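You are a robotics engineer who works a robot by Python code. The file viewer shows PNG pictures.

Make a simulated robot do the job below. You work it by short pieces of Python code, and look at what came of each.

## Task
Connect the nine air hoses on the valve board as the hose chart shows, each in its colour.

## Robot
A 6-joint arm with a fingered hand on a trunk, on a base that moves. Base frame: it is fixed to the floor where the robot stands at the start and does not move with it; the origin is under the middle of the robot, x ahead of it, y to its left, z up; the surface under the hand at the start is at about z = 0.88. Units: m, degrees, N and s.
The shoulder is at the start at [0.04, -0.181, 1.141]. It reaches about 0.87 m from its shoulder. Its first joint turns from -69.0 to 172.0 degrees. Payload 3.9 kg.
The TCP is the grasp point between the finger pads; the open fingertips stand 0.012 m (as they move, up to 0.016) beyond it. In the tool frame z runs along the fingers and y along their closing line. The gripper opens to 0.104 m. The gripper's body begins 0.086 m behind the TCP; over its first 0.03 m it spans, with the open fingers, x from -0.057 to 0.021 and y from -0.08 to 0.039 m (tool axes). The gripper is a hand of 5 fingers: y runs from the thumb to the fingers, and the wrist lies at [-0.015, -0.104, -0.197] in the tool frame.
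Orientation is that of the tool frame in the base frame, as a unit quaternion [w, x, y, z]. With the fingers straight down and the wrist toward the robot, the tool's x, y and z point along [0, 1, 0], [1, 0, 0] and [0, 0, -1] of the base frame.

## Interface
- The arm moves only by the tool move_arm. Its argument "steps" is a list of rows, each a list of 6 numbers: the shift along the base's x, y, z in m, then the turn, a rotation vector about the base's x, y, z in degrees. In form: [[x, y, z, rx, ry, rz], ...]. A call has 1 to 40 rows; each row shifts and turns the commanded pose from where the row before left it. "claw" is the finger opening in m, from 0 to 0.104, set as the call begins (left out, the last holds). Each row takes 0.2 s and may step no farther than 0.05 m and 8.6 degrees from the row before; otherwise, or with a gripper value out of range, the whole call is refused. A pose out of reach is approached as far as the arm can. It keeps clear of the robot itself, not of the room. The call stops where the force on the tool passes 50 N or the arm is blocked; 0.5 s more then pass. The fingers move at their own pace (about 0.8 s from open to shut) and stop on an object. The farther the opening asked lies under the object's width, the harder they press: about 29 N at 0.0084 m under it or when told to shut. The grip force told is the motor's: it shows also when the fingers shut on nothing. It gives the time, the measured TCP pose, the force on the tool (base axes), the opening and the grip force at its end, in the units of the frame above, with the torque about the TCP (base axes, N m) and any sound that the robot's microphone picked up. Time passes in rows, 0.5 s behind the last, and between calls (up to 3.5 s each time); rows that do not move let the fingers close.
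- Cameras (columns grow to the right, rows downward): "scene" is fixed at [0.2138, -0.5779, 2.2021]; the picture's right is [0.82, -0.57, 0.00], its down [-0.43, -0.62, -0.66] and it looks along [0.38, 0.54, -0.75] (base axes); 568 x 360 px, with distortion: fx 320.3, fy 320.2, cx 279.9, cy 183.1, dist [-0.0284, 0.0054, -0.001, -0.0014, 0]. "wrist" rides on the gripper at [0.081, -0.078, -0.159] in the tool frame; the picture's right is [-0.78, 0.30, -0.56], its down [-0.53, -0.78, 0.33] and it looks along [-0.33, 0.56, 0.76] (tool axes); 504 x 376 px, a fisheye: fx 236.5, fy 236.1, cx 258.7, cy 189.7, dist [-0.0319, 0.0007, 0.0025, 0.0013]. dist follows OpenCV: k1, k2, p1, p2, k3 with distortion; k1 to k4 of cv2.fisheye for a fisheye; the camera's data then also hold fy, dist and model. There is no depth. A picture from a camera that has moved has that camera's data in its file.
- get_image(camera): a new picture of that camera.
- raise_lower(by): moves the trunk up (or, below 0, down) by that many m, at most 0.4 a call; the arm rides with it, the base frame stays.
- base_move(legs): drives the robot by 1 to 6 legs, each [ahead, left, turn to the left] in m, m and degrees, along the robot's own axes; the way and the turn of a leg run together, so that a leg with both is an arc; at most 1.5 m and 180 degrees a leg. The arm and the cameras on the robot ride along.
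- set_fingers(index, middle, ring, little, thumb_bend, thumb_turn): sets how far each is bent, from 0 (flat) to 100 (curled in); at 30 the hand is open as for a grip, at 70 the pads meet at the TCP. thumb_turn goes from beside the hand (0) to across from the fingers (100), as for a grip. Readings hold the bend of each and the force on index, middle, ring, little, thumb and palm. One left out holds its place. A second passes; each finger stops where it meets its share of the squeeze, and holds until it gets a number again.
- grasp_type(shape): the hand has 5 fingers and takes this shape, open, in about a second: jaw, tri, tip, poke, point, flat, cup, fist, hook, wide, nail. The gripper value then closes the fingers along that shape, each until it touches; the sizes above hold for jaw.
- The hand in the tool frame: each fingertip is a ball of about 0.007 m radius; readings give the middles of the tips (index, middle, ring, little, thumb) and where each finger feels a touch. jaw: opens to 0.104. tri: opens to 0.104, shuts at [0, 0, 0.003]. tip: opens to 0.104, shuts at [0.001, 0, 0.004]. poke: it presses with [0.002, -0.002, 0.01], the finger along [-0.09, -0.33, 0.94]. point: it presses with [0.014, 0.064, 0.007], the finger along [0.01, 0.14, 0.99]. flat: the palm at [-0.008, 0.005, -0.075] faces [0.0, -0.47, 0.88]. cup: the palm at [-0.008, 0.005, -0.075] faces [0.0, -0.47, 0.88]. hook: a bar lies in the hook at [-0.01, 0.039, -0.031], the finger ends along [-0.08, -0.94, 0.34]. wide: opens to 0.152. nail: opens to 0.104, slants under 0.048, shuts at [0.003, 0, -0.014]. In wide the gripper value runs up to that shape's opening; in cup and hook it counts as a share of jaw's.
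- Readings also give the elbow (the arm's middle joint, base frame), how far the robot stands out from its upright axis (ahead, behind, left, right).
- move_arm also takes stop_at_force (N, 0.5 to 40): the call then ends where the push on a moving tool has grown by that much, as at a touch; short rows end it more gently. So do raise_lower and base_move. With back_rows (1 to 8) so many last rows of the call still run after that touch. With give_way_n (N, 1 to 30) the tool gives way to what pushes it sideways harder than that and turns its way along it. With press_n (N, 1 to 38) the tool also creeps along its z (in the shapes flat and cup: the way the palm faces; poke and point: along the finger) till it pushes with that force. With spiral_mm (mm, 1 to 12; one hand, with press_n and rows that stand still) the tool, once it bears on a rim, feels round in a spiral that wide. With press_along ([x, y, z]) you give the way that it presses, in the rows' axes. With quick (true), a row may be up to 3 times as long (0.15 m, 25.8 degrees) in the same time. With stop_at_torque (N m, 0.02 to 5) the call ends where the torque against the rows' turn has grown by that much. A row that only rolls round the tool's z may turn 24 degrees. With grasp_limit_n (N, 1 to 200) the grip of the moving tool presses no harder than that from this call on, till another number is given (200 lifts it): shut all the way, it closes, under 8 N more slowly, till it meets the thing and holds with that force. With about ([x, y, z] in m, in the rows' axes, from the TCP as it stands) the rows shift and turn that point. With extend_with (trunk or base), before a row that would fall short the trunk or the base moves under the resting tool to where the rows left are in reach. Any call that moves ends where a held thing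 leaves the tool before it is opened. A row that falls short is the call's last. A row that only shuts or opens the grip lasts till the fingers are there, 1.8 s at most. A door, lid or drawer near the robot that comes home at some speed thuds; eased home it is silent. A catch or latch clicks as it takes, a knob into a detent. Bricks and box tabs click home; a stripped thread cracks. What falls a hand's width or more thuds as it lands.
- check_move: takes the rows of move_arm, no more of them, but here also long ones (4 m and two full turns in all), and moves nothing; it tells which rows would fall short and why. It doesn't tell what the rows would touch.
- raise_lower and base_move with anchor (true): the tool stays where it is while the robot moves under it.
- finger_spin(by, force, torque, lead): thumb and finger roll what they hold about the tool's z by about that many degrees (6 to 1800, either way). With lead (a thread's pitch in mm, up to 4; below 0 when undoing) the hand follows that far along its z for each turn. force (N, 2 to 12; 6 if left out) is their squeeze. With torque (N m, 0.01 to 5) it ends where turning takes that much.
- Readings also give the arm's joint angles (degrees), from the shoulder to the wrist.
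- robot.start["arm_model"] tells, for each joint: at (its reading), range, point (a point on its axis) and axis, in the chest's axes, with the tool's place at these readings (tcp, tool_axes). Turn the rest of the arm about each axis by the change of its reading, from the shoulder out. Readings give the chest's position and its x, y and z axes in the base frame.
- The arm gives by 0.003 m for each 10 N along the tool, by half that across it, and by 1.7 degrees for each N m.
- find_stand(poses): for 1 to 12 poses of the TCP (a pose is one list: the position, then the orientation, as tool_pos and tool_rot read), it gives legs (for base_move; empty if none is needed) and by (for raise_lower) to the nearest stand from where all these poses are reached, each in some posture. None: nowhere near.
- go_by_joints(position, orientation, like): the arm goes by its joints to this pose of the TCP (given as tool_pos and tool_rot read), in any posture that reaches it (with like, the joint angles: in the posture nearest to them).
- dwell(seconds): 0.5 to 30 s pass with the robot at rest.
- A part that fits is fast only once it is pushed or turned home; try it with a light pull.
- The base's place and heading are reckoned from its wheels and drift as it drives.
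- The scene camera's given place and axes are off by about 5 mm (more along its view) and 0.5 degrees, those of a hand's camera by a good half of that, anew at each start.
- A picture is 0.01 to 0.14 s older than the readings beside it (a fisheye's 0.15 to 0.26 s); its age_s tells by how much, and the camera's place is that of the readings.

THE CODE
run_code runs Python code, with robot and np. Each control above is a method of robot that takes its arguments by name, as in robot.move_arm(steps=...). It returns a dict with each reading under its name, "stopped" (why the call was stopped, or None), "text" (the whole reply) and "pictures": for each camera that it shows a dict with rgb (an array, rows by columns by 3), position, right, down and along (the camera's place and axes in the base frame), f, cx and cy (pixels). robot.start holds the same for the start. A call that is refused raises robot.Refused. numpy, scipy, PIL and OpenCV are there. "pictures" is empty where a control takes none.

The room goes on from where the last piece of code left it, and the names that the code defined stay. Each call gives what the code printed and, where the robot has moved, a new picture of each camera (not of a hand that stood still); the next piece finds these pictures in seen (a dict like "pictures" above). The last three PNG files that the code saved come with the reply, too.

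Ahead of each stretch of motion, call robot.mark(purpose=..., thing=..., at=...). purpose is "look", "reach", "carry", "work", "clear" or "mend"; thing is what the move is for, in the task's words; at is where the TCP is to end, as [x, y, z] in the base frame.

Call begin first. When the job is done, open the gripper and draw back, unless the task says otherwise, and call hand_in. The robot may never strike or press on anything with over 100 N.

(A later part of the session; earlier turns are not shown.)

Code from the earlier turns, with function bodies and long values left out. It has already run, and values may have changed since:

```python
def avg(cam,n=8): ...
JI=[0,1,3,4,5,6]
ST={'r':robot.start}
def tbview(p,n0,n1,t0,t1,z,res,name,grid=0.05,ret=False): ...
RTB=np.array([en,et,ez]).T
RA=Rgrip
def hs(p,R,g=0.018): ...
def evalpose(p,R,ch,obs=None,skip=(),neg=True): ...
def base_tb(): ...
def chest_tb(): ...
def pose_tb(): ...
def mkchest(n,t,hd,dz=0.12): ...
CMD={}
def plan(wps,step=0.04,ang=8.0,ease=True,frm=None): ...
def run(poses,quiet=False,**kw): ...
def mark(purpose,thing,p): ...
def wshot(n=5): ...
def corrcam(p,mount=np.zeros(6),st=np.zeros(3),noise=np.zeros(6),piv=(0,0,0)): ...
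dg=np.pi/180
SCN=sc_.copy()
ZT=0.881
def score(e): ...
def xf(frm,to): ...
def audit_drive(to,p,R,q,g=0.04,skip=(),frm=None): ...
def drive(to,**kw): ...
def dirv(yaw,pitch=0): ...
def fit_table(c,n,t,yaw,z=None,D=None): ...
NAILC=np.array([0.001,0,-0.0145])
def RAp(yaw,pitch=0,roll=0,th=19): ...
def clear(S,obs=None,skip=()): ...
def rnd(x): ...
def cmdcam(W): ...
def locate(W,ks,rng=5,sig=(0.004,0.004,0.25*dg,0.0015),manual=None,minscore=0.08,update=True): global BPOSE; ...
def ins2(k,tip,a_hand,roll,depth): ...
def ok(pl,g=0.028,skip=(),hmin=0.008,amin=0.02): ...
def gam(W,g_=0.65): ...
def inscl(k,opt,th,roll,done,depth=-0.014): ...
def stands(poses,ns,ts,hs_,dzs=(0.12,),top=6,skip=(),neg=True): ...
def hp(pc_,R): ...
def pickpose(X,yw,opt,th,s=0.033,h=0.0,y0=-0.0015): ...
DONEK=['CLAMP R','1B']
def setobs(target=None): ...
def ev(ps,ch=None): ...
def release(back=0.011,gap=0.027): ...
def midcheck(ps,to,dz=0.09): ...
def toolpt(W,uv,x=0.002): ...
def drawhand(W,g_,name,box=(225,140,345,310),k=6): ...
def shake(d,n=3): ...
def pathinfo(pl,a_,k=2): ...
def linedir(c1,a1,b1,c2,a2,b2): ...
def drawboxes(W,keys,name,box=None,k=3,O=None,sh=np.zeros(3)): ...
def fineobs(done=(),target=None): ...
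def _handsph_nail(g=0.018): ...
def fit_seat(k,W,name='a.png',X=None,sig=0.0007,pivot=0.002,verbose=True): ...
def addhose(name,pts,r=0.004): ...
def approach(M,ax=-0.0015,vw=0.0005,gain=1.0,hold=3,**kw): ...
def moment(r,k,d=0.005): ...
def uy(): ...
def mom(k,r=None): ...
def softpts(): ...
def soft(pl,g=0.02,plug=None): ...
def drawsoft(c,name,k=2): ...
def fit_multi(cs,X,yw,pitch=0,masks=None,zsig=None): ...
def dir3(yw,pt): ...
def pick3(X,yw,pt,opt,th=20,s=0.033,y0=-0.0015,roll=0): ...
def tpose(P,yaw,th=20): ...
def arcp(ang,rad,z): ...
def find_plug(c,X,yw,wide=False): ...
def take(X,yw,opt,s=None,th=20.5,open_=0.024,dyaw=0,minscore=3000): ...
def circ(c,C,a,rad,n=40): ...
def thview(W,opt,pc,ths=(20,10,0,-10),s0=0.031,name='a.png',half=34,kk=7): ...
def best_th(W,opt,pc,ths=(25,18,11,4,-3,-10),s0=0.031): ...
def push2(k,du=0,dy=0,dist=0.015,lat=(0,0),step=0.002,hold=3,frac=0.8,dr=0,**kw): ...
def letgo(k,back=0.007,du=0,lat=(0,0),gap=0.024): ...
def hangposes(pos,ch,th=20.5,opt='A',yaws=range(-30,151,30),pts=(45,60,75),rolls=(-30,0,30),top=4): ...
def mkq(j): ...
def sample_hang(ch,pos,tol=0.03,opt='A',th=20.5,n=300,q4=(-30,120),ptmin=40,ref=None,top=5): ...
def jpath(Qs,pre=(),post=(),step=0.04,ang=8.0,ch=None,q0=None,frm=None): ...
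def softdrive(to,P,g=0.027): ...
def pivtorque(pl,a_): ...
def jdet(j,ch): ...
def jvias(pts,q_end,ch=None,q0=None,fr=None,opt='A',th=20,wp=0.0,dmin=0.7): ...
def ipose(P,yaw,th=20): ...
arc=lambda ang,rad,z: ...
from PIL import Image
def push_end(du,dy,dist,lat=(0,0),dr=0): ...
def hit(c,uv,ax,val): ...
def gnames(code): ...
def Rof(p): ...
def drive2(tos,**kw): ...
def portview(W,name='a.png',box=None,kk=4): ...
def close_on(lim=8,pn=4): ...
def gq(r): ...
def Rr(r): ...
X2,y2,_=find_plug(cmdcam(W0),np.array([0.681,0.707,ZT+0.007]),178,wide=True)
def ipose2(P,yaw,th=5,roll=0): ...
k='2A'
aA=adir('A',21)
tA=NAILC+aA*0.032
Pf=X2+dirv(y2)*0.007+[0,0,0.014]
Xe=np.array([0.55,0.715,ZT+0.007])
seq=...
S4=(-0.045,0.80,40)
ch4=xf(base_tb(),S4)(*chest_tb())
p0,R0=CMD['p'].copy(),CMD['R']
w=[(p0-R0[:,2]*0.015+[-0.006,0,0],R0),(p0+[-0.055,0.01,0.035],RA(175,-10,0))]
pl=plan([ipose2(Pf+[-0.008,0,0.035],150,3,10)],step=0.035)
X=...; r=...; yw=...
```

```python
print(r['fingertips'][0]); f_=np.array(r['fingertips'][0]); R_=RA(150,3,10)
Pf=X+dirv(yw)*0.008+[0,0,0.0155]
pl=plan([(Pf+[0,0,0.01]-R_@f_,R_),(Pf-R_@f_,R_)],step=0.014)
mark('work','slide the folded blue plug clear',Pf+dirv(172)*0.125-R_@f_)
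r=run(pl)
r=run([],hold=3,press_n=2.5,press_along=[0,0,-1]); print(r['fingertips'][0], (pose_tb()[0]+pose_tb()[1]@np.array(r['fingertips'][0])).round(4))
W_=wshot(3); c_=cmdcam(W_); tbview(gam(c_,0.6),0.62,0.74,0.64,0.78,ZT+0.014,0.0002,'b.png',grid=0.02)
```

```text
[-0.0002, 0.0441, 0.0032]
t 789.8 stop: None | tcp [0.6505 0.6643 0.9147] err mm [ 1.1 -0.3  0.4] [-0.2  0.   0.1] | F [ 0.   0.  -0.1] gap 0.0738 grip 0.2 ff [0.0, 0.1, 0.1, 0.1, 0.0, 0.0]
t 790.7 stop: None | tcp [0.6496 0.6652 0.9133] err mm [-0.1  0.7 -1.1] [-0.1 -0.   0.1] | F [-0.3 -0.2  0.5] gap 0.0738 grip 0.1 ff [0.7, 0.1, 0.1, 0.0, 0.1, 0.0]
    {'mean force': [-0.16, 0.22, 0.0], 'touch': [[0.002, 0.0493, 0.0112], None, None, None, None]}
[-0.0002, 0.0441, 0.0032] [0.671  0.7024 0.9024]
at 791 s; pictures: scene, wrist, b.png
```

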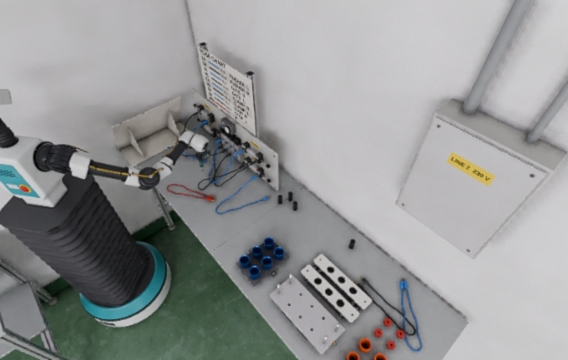

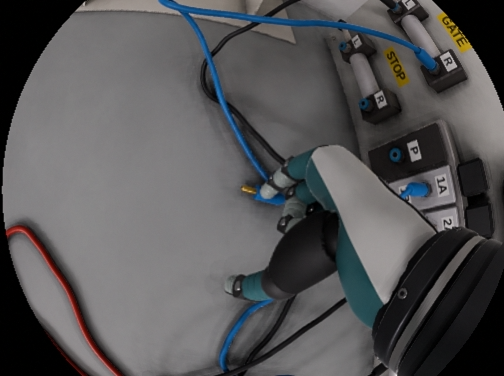

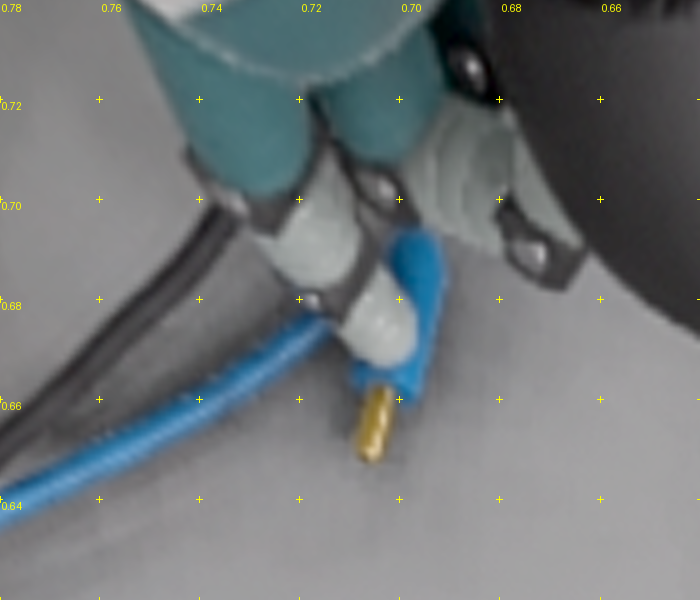

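```python
pl=plan([(CMD['p']+dirv(169)*0.13,CMD['R'])],step=0.012)
if ok(pl,0.075,skip=('table',)):
    r=run([(CMD['p'],CMD['R'])]*2+pl,hold=1,press_n=2.5,press_along=[0,0,-1])
    W_=wshot(3); c_=cmdcam(W_); tbview(gam(c_,0.6),0.48,0.74,0.62,0.9,ZT+0.007,0.0003,'b.png',grid=0.02)
```

```text
rows 12 ikerr 0.000 jump 4 margin (36, 11, [-19, 72, 108, 72, -50, -3]) arm (0.1, 'hose PUSHER L', 6, 0) hand (0.034, 'hose 1A', 14, 0) end [-19, 72, 108, 72, -50, -3]
t 794.0 stop: None | tcp [0.5212 0.6891 0.9021] err mm [ -0.8  -1.  -11.2] [-0.  0. -0.] | F [ 1.  -0.3 -0.3] gap 0.0737 grip 0.1 ff [0.0, 0.1, 0.1, 0.0, 0.0, 0.0]
at 794 s; pictures: scene, wrist, b.png
```

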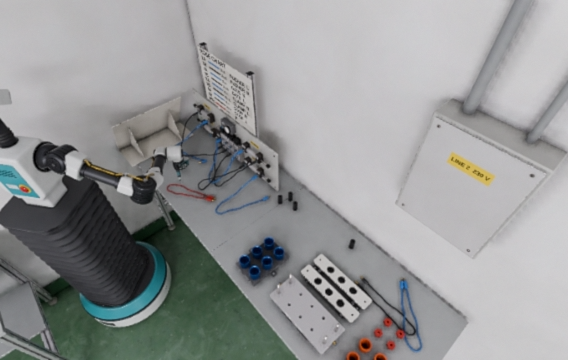

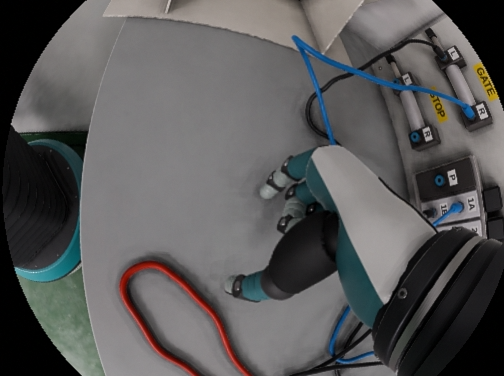

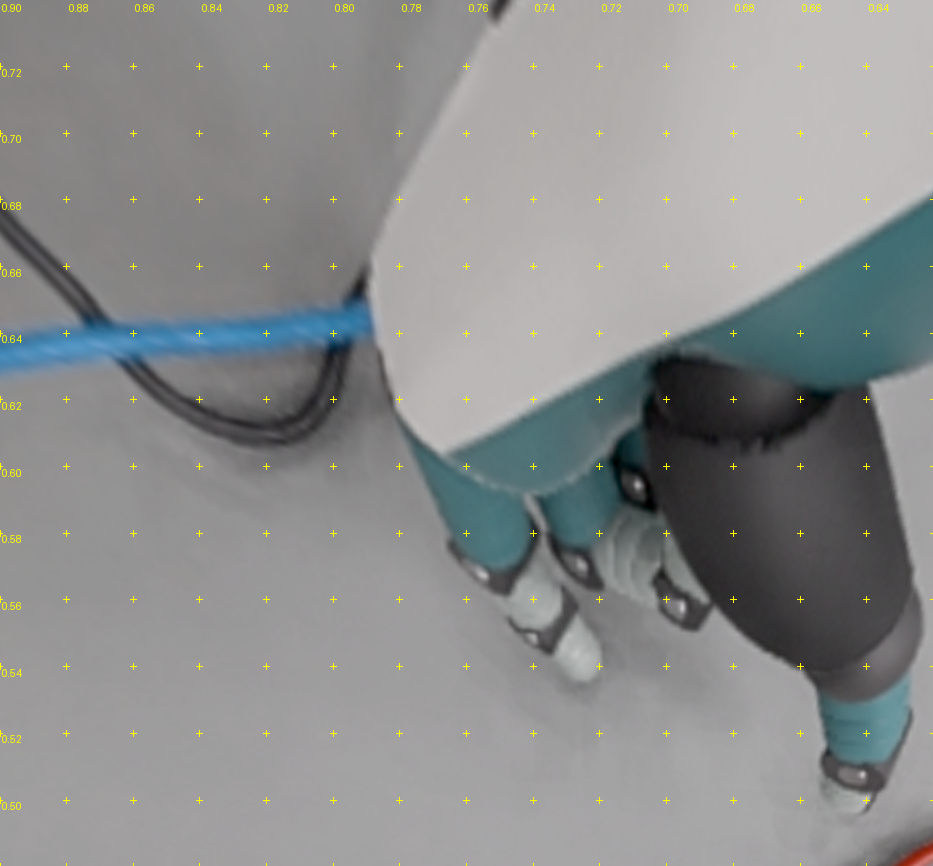

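```python
S=avg('scene',6); sc_=corrcam(S,SCN)
tbview(gam(sc_,0.8),0.45,0.86,0.5,1.05,ZT+0.007,0.0006,'b.png',grid=0.05)
Image.fromarray(np.clip(W_['rgb'],0,255).astype(np.uint8)).resize((1008,752),Image.LANCZOS).save('a.png')
```

```text
at 794 s; pictures: b.png, a.png
```

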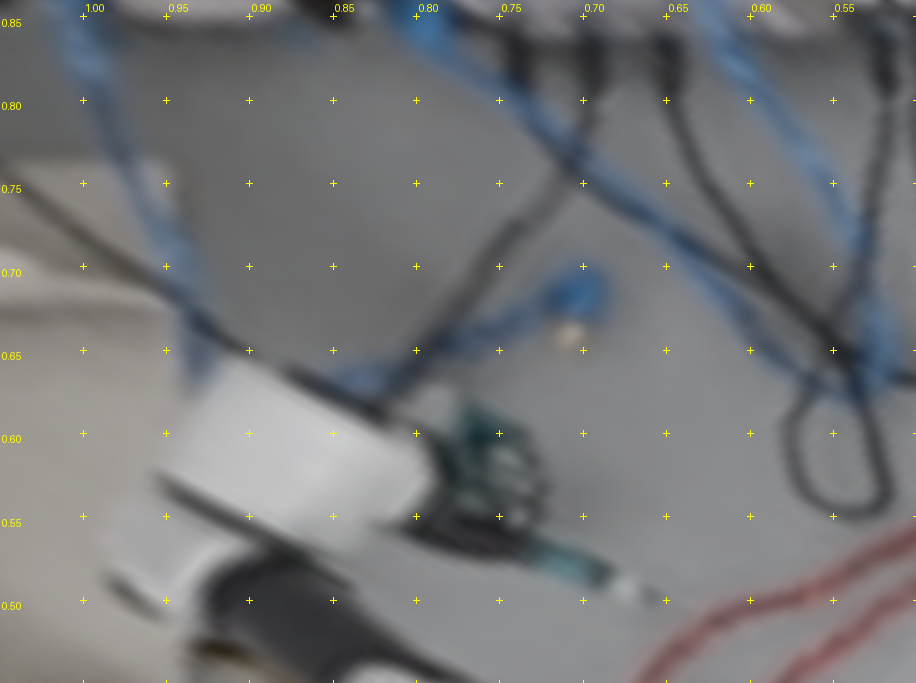

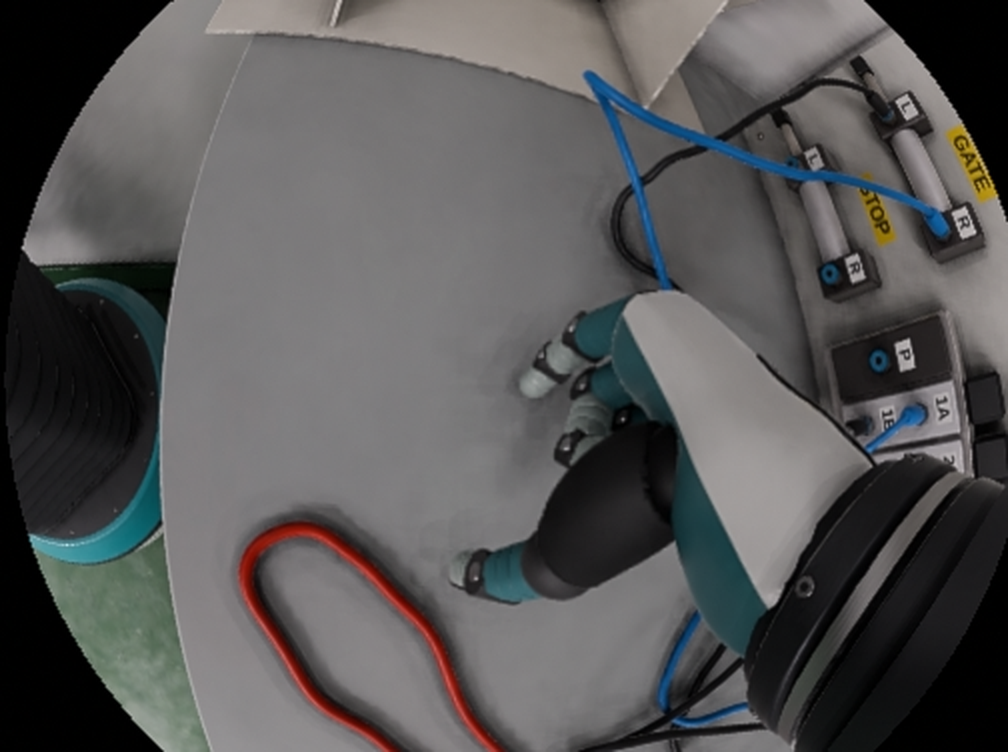

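```python
Xn=X+dirv(yw)*0.022   # middle of the pin
for ro_ in (-8,8):
    R_=RA(168,-8,ro_); H=hs(Xn-R_@NAILC,R_,0.016); print(ro_,(H[[0,1,4,5],2]-H[[0,1,4,5],3]-ZT).round(4),rnd(clear(H,skip=('table',))))
```

```text
-8 [ 0.0015  0.0075 -0.0024  0.0001] (0.042, 'hose 1B', 10)
8 [-0.0027 -0.0009  0.0021  0.0104] (0.044, 'hose 1B', 13)
at 794 s; pictures: none, as the robot has not moved
```

```python
R_=RA(170,-8,-4)
Hv=(Xn+[-0.004,0,0.03]-R_@NAILC,R_)
pl=plan([(CMD['p']+[0.02,0,0.02],CMD['R']),Hv],step=0.03)
if ok(pl,0.03,skip=('table',)):
    mark('mend','free plug of the GATE R hose (pull it clear by its pin)',Xn-R_@NAILC)
    r=run(pl,claw=0.018,hold=2)
    W_=wshot(4); c_=cmdcam(W_); X,yw,sc=find_plug(c_,X,yw,wide=True)
    tbview(gam(c_,0.6),0.60,0.74,0.64,0.82,ZT+0.007,0.0002,'b.png',grid=0.02)
```

```text
rows 6 ikerr 0.000 jump 14 margin (38, 0, [-15, 69, 106, 72, -55, -6]) arm (0.095, 'hose PUSHER L', 6, 5) hand (0.047, 'hose 1A', 14, 5) end [18, 50, 70, 78, -66, -63]
t 795.8 stop: None | tcp [0.6579 0.7058 0.9022] err mm [ 1.5  0.3 -1.6] [ 0.3 -0.1  0.3] | F [-0.4  0.   0.5] gap 0.0185 grip 0.1 ff [0.1, 0.0, 0.0, 0.0, 0.0, 0.0]
    {'mean force': [0.11, -0.33, -0.35]}
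plug [0.6772 0.7008 0.888 ] yaw 166.0 score 5137
at 796 s; pictures: scene, wrist, b.png
```

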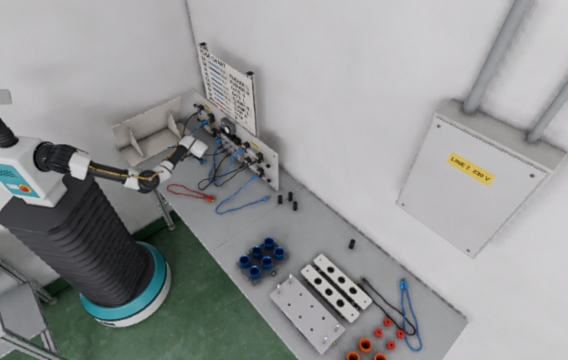

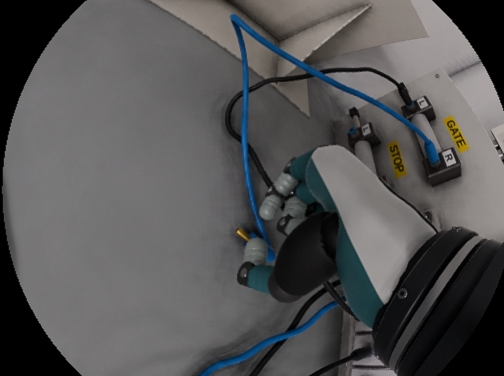

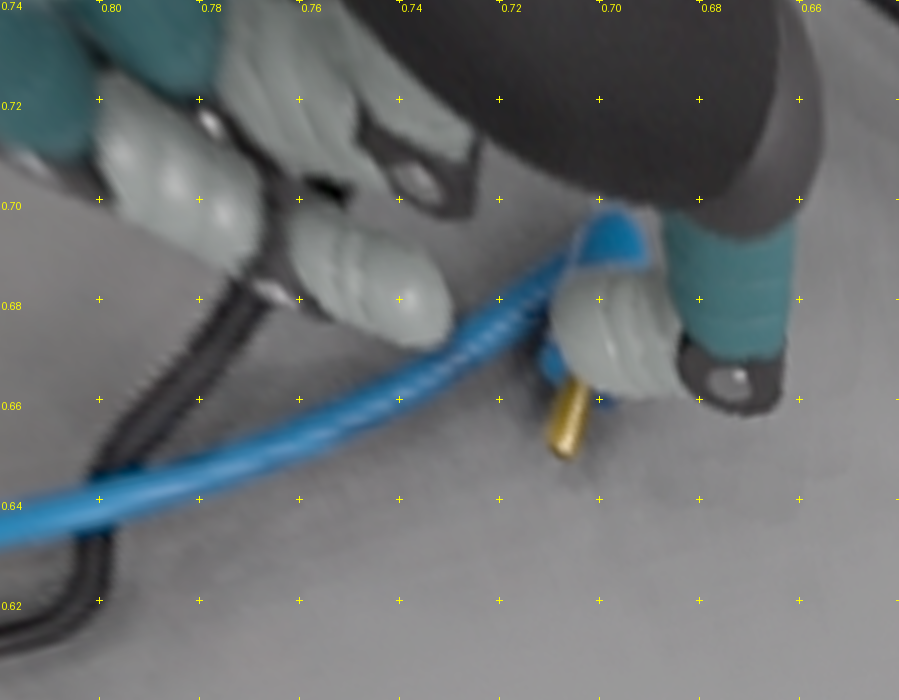

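```python
Xn=X+dirv(yw)*0.0235
R_=RA(168,-8,-4)
pl=plan([(Xn+[0,0,0.004]-R_@(NAILC+[0,-0.0015,0]),R_)],step=0.012)
r=run(pl)
r=close_on(lim=10,pn=3)
if r: print(gq(r))
W_=wshot(3); c_=cmdcam(W_); tbview(gam(c_,0.6),0.60,0.74,0.64,0.82,ZT+0.007,0.0002,'b.png',grid=0.02)
```

```text
t 796.9 stop: None | tcp [0.6586 0.7077 0.8789] err mm [ 0.8 -0.6  1. ] [ 0.2 -0.2  0.1] | F [ 0.4 -0.  -0.2] gap 0.0185 grip 0.0 ff [0.1, 0.1, 0.0, 0.0, 0.0, 0.0]
t 799.0 stop: None | tcp [0.6594 0.7091 0.8733] err mm None None | F [ 0.2 -0.5  5. ] gap 0.0185 grip 0.1 ff [0.0, 0.0, 0.1, 0.0, 3.2, 0.0]
    {'mean force': [0.12, -0.18, 2.68], 'touch': [None, None, None, None, [0.0058, -0.0179, -0.0078]]}
pinch z 0.8875
t 801.2 stop: None | tcp [0.6592 0.7098 0.8735] err mm [-0.2  0.6  0.2] [0. 0. 0.] | F [-0.6  0.4  2.5] gap 0.0001 grip 5.3 ff [0.1, 0.0, 0.0, 0.0, 0.0, 0.1]
    {'mean force': [-0.23, 0.52, 2.34]}
None
at 801 s; pictures: scene, wrist, b.png
```

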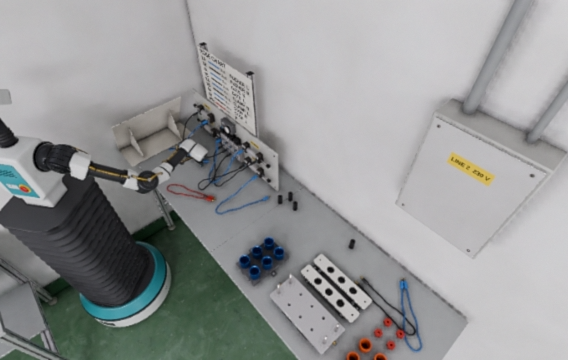

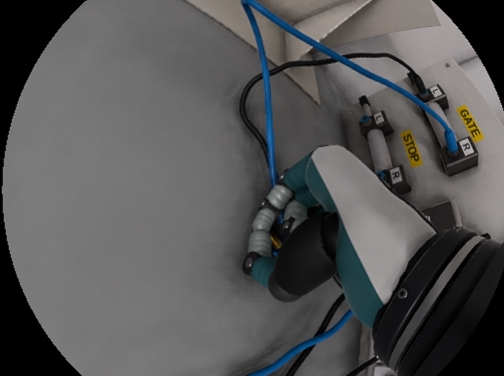

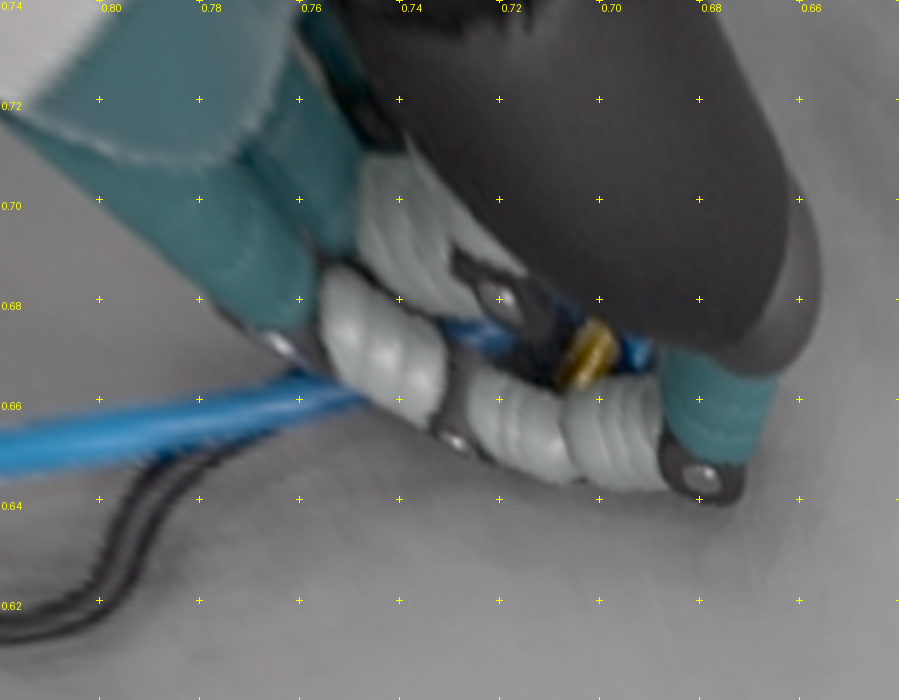

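```python
f_=np.array([-0.0002,0.0441,0.0032]); R_=RA(110,0,10)
fp=lambda P,R=None:(np.array(P)-(R_ if R is None else R)@f_,(R_ if R is None else R))
ev([fp([0.65,0.735,0.92]),fp([0.688,0.73,0.889]),fp([0.50,0.75,0.889])])
pl=plan([(CMD['p']+[-0.006,0,0.03],CMD['R']),fp([0.645,0.735,0.925])],step=0.03)
print(ok(pl,0.075,skip=('table',))); soft(pl,0.075)
```

```text
35 ([11, 42, 95, 33, -79, 23], (0.169, 'table', 2)) (0.054, 'table', 0)
41 ([19, 38, 80, 30, -74, 14], (0.146, 'hose 1A', 6)) (0.023, 'table', 0)
21 ([-15, 40, 123, 22, -80, 41], (0.174, 'table', 5)) (0.023, 'table', 0)
rows 10 ikerr 0.000 jump 13 margin (35, 9, [10, 43, 97, 33, -80, 24]) arm (0.1, 'hose PUSHER L', 6, 0) hand (0.048, 'hose 1A', 14, 0) end [10, 43, 97, 33, -80, 24]
True
soft {'2B': (-0.004, 0, 0)}
at 801 s; pictures: scene, wrist
```

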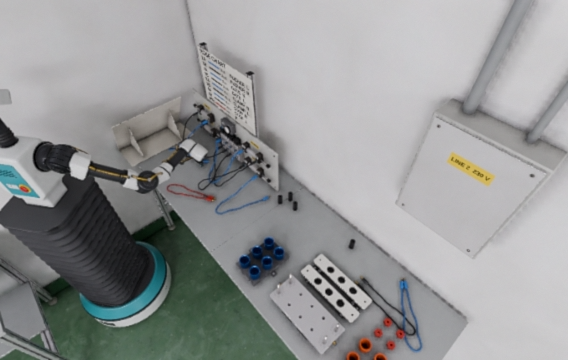

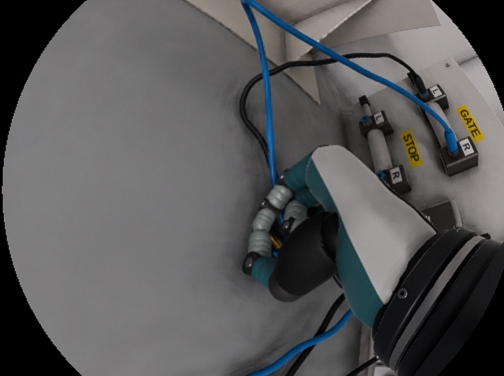

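```python
mark('mend','free plug of the GATE R hose (hook its hose and pull it clear)',fp([0.50,0.75,0.889])[0])
r=run(plan([(CMD['p']+[-0.006,0,0.032],CMD['R'])],step=0.02,ease=False))
r=run(plan([fp([0.645,0.735,0.925])],step=0.03),claw=0.075,hold=2)
W_=wshot(4); c_=cmdcam(W_); X,yw,sc=find_plug(c_,X+[0.01,-0.008,0],155,wide=True)
tbview(gam(c_,0.6),0.58,0.76,0.64,0.88,ZT+0.007,0.0002,'b.png',grid=0.02)
S=avg('scene',6); sc_=corrcam(S,SCN); print((np.array(c_['position'])@RTB).round(3),(np.array(sc_['position'])@RTB).round(3))
tbview(gam(sc_,0.8),0.58,0.80,0.62,0.96,ZT+0.007,0.0004,'a.png',grid=0.02)
```

```text
t 802.1 stop: stopped in row 2: the held thing left the tool; the commanded pose is now the measured one | tcp [0.657  0.709  0.8837] err mm [  3.8  -0.8 -21.8] [ 0.2 -0.3  0.1] | F [-1.1 -1.4 10.3] gap 0.0001 grip 9.7 ff [0.0, 0.0, 0.1, 0.2, 0.0, 0.1]
t 805.2 stop: None | tcp [0.6054 0.7195 0.9299] err mm [ 0.8 -1.  -5.9] [ 0.1  0.5 -0.1] | F [ 0.1  0.5 -0.4] gap 0.0756 grip 0.1 ff [0.0, 0.0, 0.0, 0.0, 0.0, 0.0]
    {'mean force': [-0.23, 0.02, 0.04]}
plug [0.6921 0.6984 0.888 ] yaw 183.3 score 1931
[0.534 0.778 1.099] [ 0.146 -0.598  2.205]
at 805 s; pictures: scene, wrist, b.png, a.png
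```

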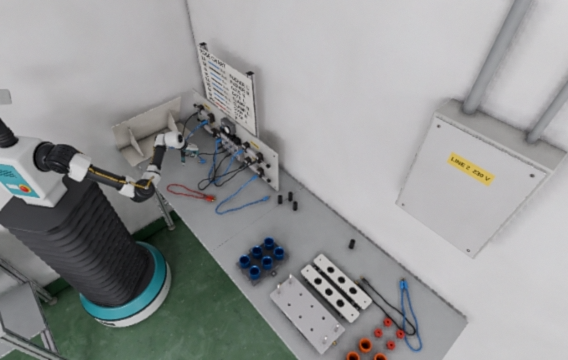

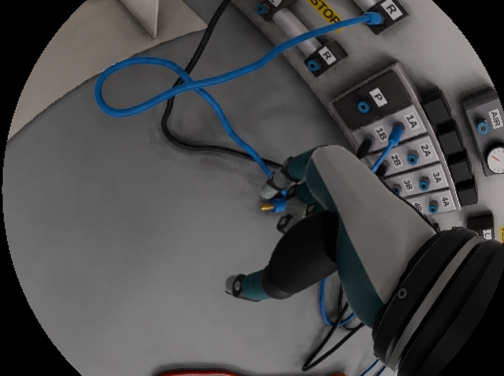

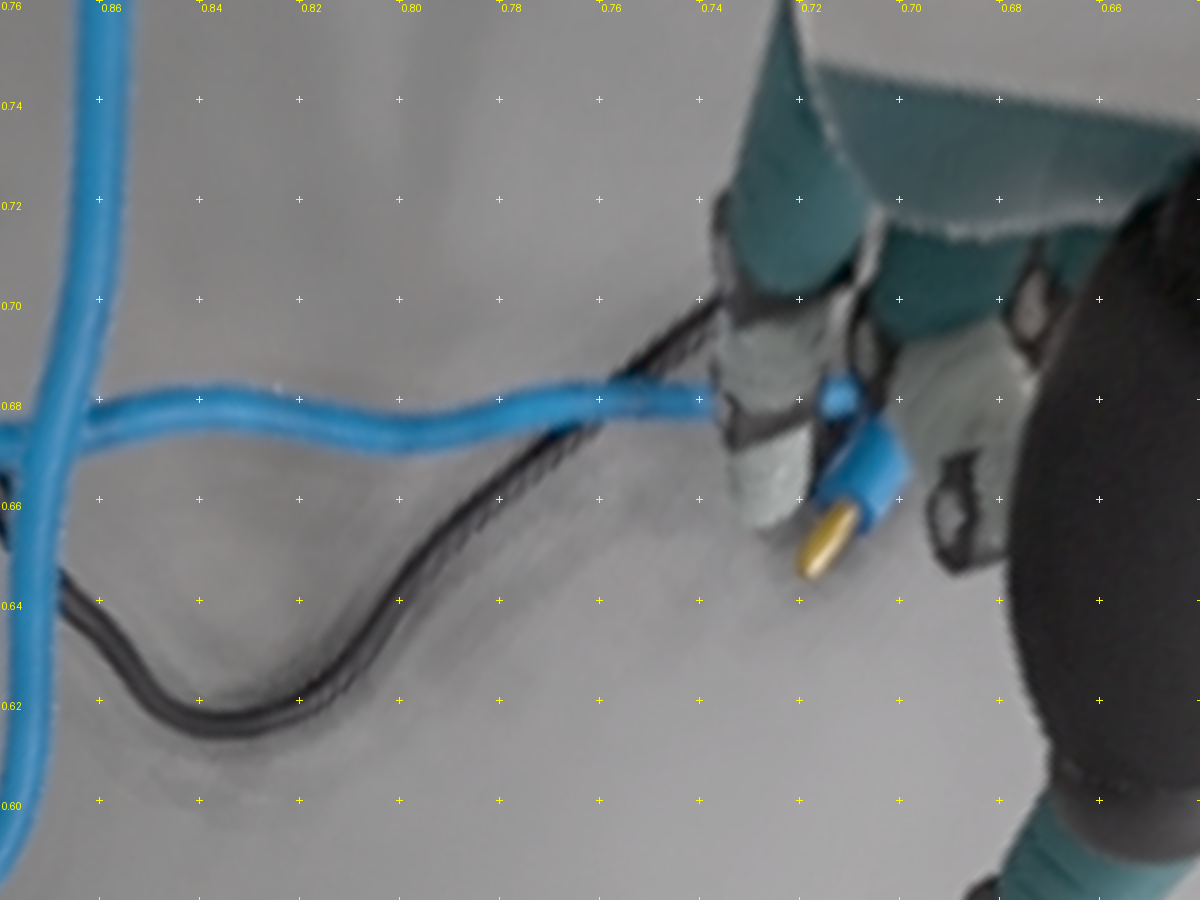

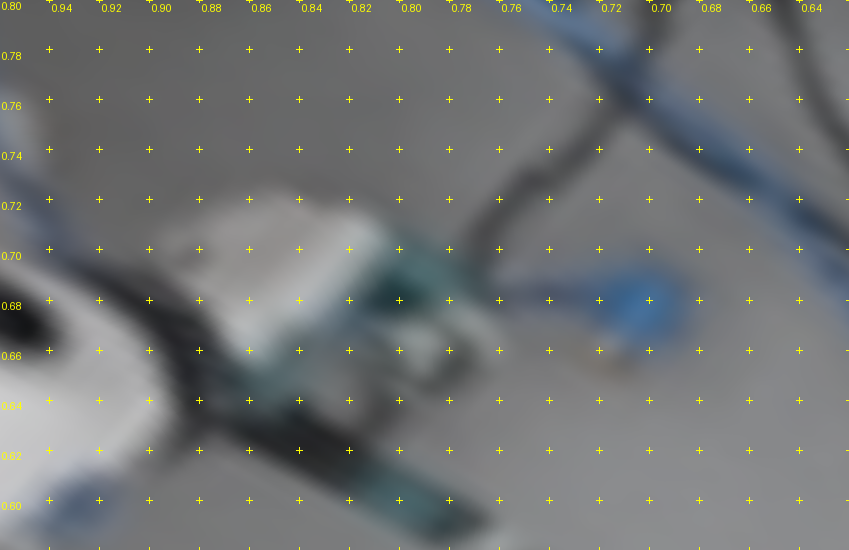

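```python
X,yw,sc=fit_table(c_,0.6705,0.7045,152); print(X,yw,sc)
rear=np.array([0.6865,0.696,0])
wv=[fp(arc(128,0.04,0.022)),fp(arc(128,0.04,0.009))]
sw=[fp(arc(a_,r_,0.009),RA(hy,0,10)) for a_,r_,hy in [(142,0.037,116),(156,0.035,123),(170,0.034,130)]]
pl=plan(wv,step=0.012); pl+=plan(sw,step=0.009,frm=pl[-1])
if ok(pl,0.075,skip=('table',)):
    mark('mend','free plug of the GATE R hose (turn it out of the fold)',pl[-1][0])
    r=run(pl,hold=2)
    W_=wshot(4); c_=cmdcam(W_); X,yw,sc=find_plug(c_,np.r_[(rear+dirv(195)*0.018)[:2],ZT+0.007],195,wide=True)
    tbview(gam(c_,0.6),0.60,0.74,0.62,0.80,ZT+0.007,0.0002,'b.png',grid=0.02)
```

```text
[0.67103406 0.70448834 0.888     ] 151.74921226991003 3914.20262525784
rows 11 ikerr 0.000 jump 5 margin (36, 0, [10, 43, 95, 33, -79, 23]) arm (0.149, 'hose PUSHER L', 6, 10) hand (0.062, 'hose 1A', 14, 10) end [6, 51, 87, 52, -68, -3]
t 807.9 stop: None | tcp [0.6191 0.676  0.902 ] err mm [-0.9  1.5  1.2] [ 0.2 -0.2 -0.2] | F [-0.2  0.6  0.9] gap 0.0756 grip 0.0 ff [0.0, 0.0, 0.0, 0.0, 0.0, 0.1]
    {'mean force': [0.2, -0.23, -0.44]}
plug [0.6699 0.6899 0.888 ] yaw 171.0 score 4313
at 808 s; pictures: scene, wrist, b.png
```

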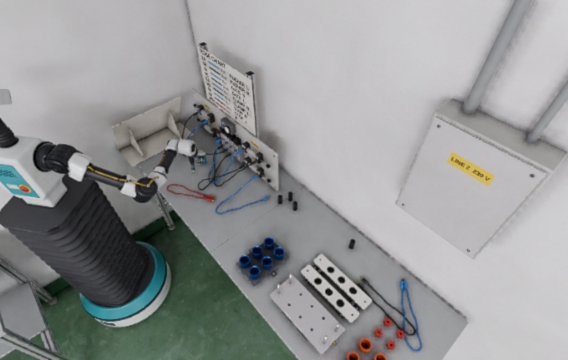

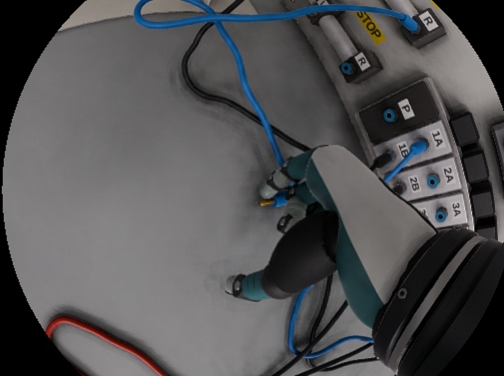

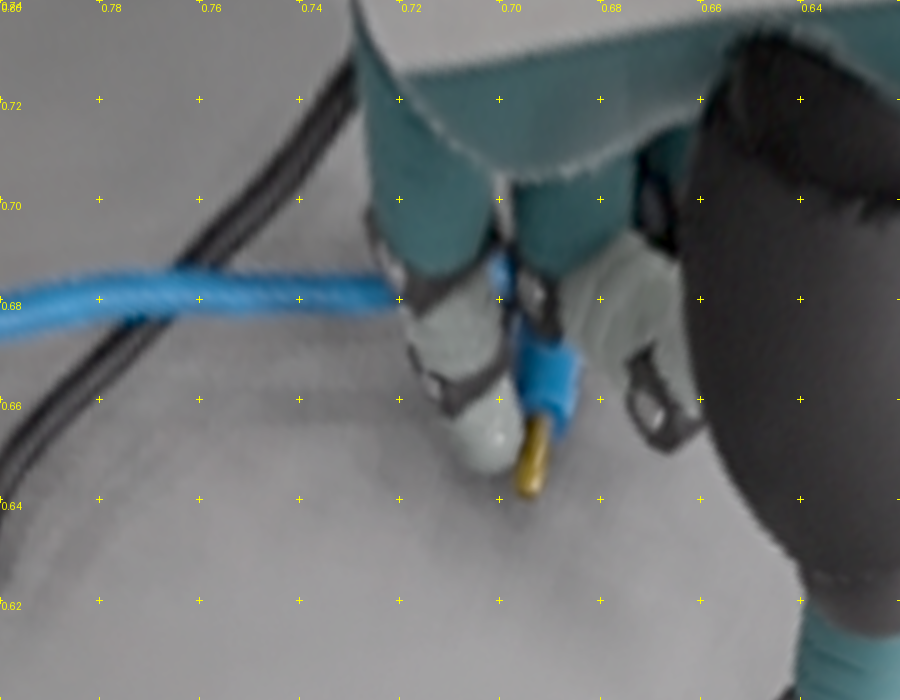

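```python
rear=np.array([0.6865,0.685,0])
pl=plan([fp(arc(170,0.040,0.009),RA(137,0,10)),fp(arc(186,0.039,0.009),RA(145,0,10))],step=0.008)
if ok(pl,0.075,skip=('table',)):
    r=run(pl,hold=2)
    W_=wshot(4); c_=cmdcam(W_); X,yw,sc=find_plug(c_,np.r_[(rear+dirv(195)*0.018)[:2],ZT+0.007],195,wide=True)
    tbview(gam(c_,0.6),0.60,0.74,0.60,0.78,ZT+0.007,0.0002,'b.png',grid=0.02)
```

```text
rows 5 ikerr 0.000 jump 6 margin (48, 4, [7, 56, 82, 66, -67, -24]) arm (0.114, 'hose PUSHER L', 6, 4) hand (0.062, 'hose 2B', 10, 4) end [7, 56, 82, 66, -67, -24]
t 809.4 stop: None | tcp [0.6215 0.6456 0.9018] err mm [-1.5 -0.3  1. ] [0.2 0.1 0.2] | F [-0.4  0.   0.3] gap 0.0756 grip 0.0 ff [0.0, 0.0, 0.1, 0.0, 0.0, 0.0]
    {'mean force': [0.36, 0.02, 0.05]}
plug [0.6692 0.6781 0.888 ] yaw 198.2 score 4002
at 809 s; pictures: scene, wrist, b.png
```

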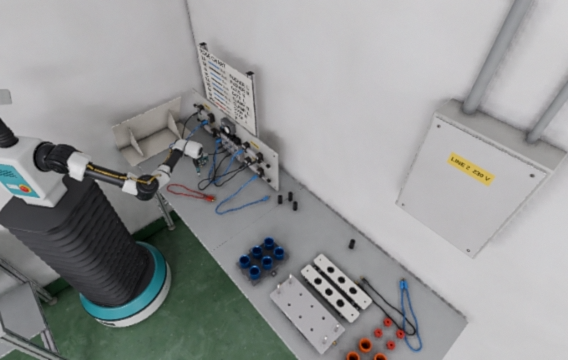

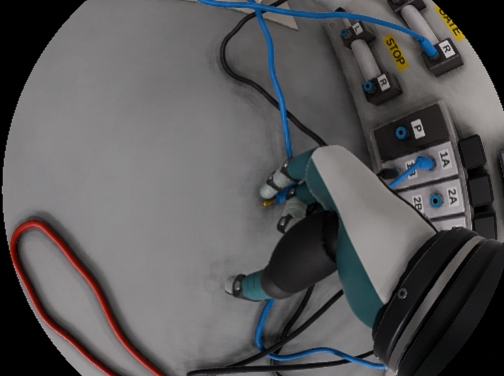

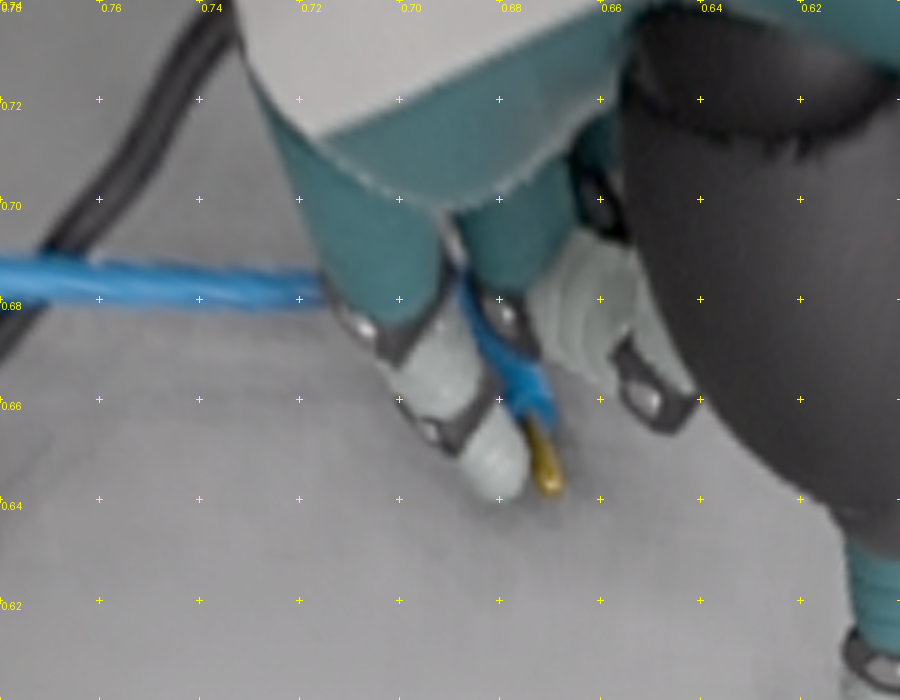

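```python
for th_ in (0,8,14,20):
    pk=pickpose(X,yw-3,'A',th_,s=0.031); e=evalpose(*pk,chest_tb(),skip=('table',))
    print(th_,score(e),e and e[0][JI].round().astype(int).tolist(),e and rnd(e[3]),rnd(clear(hs(*pk,0.024),skip=('table',)))); soft([pk],0.024)
```

```text
0 -99 None None (0.017, 'hose 1A', 16)
soft {'1A': (0.005, 0, 6), '1B': (0.022, 0, 5), '2B': (-0.006, 0, 13)}
8 -99 None None (0.005, 'hose 1A', 16)
soft {'1A': (-0.001, 0, 16), '1B': (0.02, 0, 6), '2B': (-0.004, 0, 13)}
14 -99 None None (-0.001, 'hose 1A', 16)
soft {'1A': (-0.007, 0, 16), '1B': (0.016, 0, 6), '2B': (-0.002, 0, 9)}
20 -99 None None (-0.003, 'hose 1A', 16)
soft {'1A': (-0.009, 0, 16), '1B': (0.011, 0, 16), '2B': (0.002, 0, 9)}
at 809 s; pictures: none, as the robot has not moved
```

```python
for th_ in (21,28,35):
    print('B',th_,[(ro_,)+rnd(inscl('2A','B',th_,ro_,DONEK,depth=-0.018))[:2] for ro_ in (-30,0,15,30,45,60)])
for th_ in (0,8):
    pk=pickpose(X,yw-3,'A',th_,s=0.031)
    res=stands([pk],(0.0,0.04,0.08),(0.72,0.8),(25,33,40,48),dzs=(0.17,),top=4,skip=('table',))
```

```text
B 21 [(-30, -0.011, 'plug 1A'), (0, -0.004, 'gauge'), (15, -0.002, 'sol'), (30, -0.013, 'hose PUSHER L'), (45, -0.025, 'hose PUSHER L'), (60, -0.005, 'valves')]
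B 28 [(-30, -0.011, 'hose 1A'), (0, 0.001, 'plug 1A'), (15, 0.004, 'plug 1A'), (30, -0.009, 'hose PUSHER L'), (45, -0.016, 'hose PUSHER L'), (60, 0.001, 'valves')]
B 35 [(-30, -0.013, 'hose 1A'), (0, 0.001, 'plug 1A'), (15, 0.003, 'plug 1A'), (30, 0.003, 'hose PUSHER L'), (45, 0.001, 'hose PUSHER L'), (60, 0.007, 'valves')]
(35, [35], (0.08, 0.72, 48, 0.17))
(34, [34], (0.04, 0.72, 48, 0.17))
(33, [33], (0.04, 0.8, 48, 0.17))
(33, [33], (0.08, 0.8, 48, 0.17))
(28, [28], (0.08, 0.8, 48, 0.17))
(24, [24], (0.04, 0.72, 48, 0.17))
(24, [24], (0.04, 0.8, 48, 0.17))
(23, [23], (0.08, 0.72, 48, 0.17))
at 809 s; pictures: none, as the robot has not moved
```

```python
for S_ in ((0.04,0.79,44),(0.02,0.79,46),(0.05,0.72,44)):
    ch=mkchest(*S_,0.17); print(S_,'pick',score(evalpose(*pickpose(X,yw-3,'A',4,s=0.031),ch,skip=('table',))),'2A',[score(evalpose(*ins2('2A',tA,aA,ro_,d),ch)) for ro_ in (30,45) for d in (-0.04,0.015)])
    for P in ((0.62,0.70),(0.56,0.72),(0.60,0.76),(0.55,0.80),(0.60,0.82)):
        print('  ',P,[score(evalpose(*hp([*P,0.92],RAp(yv,0,0,8)),ch,skip=('table',))) for yv in (180,150,120,90,60,30,0)])
```

```text
(0.04, 0.79, 44) pick 25 2A [24, 23, 14, 35]
   (0.62, 0.7) [46, 33, -99, 30, 28, 9, -4]
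   (0.56, 0.72) [41, -99, -99, 20, 23, 6, -9]
   (0.6, 0.76) [43, 37, 30, 28, 21, 9, -5]
   (0.55, 0.8) [38, 27, 22, 20, 7, 6, -7]
   (0.6, 0.82) [35, 38, 32, 21, 13, 10, -3]
(0.02, 0.79, 46) pick 23 2A [25, 25, 16, 36]
   (0.62, 0.7) [45, 32, -99, 32, 30, 10, -3]
   (0.56, 0.72) [43, -99, -99, 23, 24, 5, -9]
   (0.6, 0.76) [44, 40, 33, 31, 24, 8, -4]
   (0.55, 0.8) [42, 30, 25, 25, 12, 7, -7]
   (0.6, 0.82) [36, 42, 35, 26, 18, 10, -2]
(0.05, 0.72, 44) pick 25 2A [13, 18, 18, 27]
   (0.62, 0.7) [40, 39, 32, 31, 20, 9, -3]
   (0.56, 0.72) [38, 27, 22, 23, 9, 6, -7]
   (0.6, 0.76) [34, 37, 31, 18, 10, 10, -3]
   (0.55, 0.8) [32, 30, 18, 3, -2, 0, -5]
   (0.6, 0.82) [29, 33, 21, 11, 6, 7, -1]
at 809 s; pictures: none, as the robot has not moved
```

```python
S5=(0.045,0.73,44)
pk=pickpose(X,yw-3,'A',4,s=0.031)
P1=(pk[0]+[-0.025,0.005,0.05],RA(165,4,0))
ev([P1]); ev([P1,pk],mkchest(*S5,0.17))
pl=plan([(CMD['p']+[-0.004,0.003,0.015],CMD['R']),P1],step=0.025)
if ok(pl,0.075,skip=('table',)):
    soft(pl,0.075)
    mark('reach','blue hose plug for 2A',pk[0])
    r=run(pl)
    if not r['stopped']: r=drive(S5,anchor=True)
```

```text
36 ([25, 51, 64, 77, -79, -55], (0.076, 'hose PUSHER L', 6)) (0.037, 'hose 1A', 14)
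47 ([-5, 62, 96, 83, -58, -31], (0.073, 'hose PUSHER L', 6)) (0.037, 'hose 1A', 14)
25 ([23, 44, 61, 76, -90, -78], (0.035, 'hose PUSHER L', 6)) (-0.0, 'table', 0)
rows 5 ikerr 0.000 jump 11 margin (36, 4, [25, 51, 64, 77, -79, -55]) arm (0.076, 'hose PUSHER L', 6, 4) hand (0.037, 'hose 1A', 14, 4) end [25, 51, 64, 77, -79, -55]
soft {'2B': (0.026, 4, 0)}
t 811.1 stop: None | tcp [0.6463 0.6858 0.9244] err mm [0.6 0.7 0.9] [ 0.1 -0.3 -0. ] | F [-0.4  0.9  0.2] gap 0.0756 grip 0.1 ff [0.0, 0.0, 0.1, 0.0, 0.0, 0.0]
t 813.9 stop: None | tcp [0.6442 0.684  0.9249] err mm None None | F [-0.3  1.   0.1] gap 0.0756 grip 0.1 ff [0.1, 0.0, 0.0, 0.0, 0.0, 0.0]
base [4.340e-02 7.282e-01 4.390e+01]
at 814 s; pictures: scene, wrist
```

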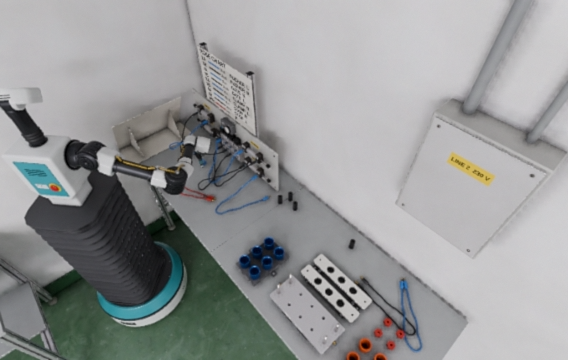

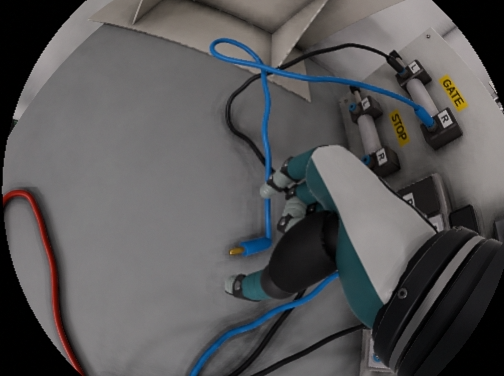

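```python
W_=wshot(4); c_=cmdcam(W_); X,yw,sc=find_plug(c_,X,yw,wide=True)
c=locate(W_,['STOP R','STOP L'],rng=10,sig=(0.008,0.008,0.5*dg,0.001)); setobs('2A')
pk=pickpose(X,yw-3,'A',4,s=0.032)
pl=plan([(pk[0]+[-0.003,0,0.024],pk[1])],step=0.02)
if ok(pl,0.024,skip=('table',)):
    r=run(pl,claw=0.024)
    if not r['stopped']: r=take(X,yw,'A',s=0.032,th=4,dyaw=-3)
    if r: print(gq(r))
```

```text
plug [0.6652 0.683  0.888 ] yaw 203.7 score 5791
board [ 8.064e-01  6.489e-01  7.599e-01 -2.000e-04] shift mm [-1.3  1.3  0. ] res px {'STOP R': 0.0, 'STOP L': 0.0}
rows 6 ikerr 0.000 jump 10 margin (21, 5, [23, 46, 69, 80, -94, -77]) arm (0.026, 'gauge', 6, 5) hand (0.013, 'hose 1A', 16, 5) end [23, 46, 69, 80, -94, -77]
t 815.8 stop: None | tcp [0.6671 0.6856 0.8973] err mm [ 2.6  0.2 -0.2] [ 0.2  0.  -0.1] | F [ 0.6 -0.3  0.4] gap 0.0241 grip 0.1 ff [0.0, 0.0, 0.0, 0.0, 0.0, 0.0]
rows 3 ikerr 0.000 jump 2 margin (21, 0, [23, 46, 67, 79, -94, -78]) arm (0.026, 'gauge', 6, 0) hand (0.01, 'hose 1A', 16, 1) end [24, 44, 65, 77, -93, -80]
t 817.1 stop: None | tcp [0.6678 0.6867 0.8766] err mm [ 0.3  1.2 -0.9] [ 0.1 -0.1 -0.4] | F [-0.3 -0.9  1.5] gap 0.0239 grip 0.1 ff [0.0, 0.1, 0.0, 0.1, 0.1, 0.0]
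    {'mean force': [0.48, -0.64, 1.4]}
plug [0.6699 0.6815 0.888 ] yaw 199.3 score 7167
CHECK
at 817 s; pictures: scene, wrist, b.png
```

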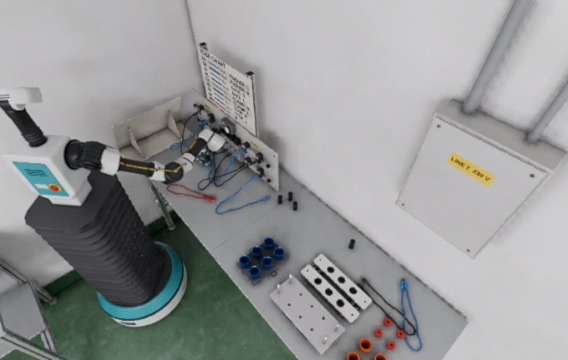

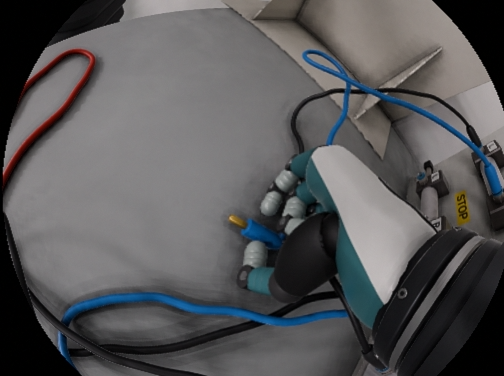

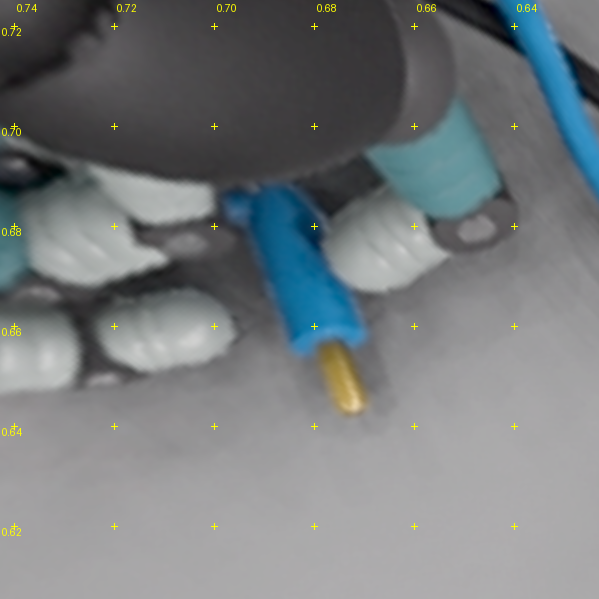

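```python
X,yw=ST['plug']; pk=pickpose(X,yw,'A',4,s=0.032)
r=run([(pk[0]+[0,0,0.0025],pk[1])],hold=1)
W_=wshot(3); c_=cmdcam(W_); X2,yw2,sc=find_plug(c_,X,yw)
if np.linalg.norm(X2-X)<0.003:
    r=close_on(pn=5)
    if r: print(gq(r))
```

```text
t 817.9 stop: None | tcp [0.6726 0.6848 0.8759] err mm [ 0.3  0.9 -0.1] [0.2 0.  0.1] | F [-0.5  1.1 -0.1] gap 0.0239 grip 0.1 ff [0.0, 0.0, 0.0, 0.0, 0.0, 0.0]
plug [0.6758 0.6817 0.888 ] yaw 194.1 score 7197
at 818 s; pictures: scene, wrist
```

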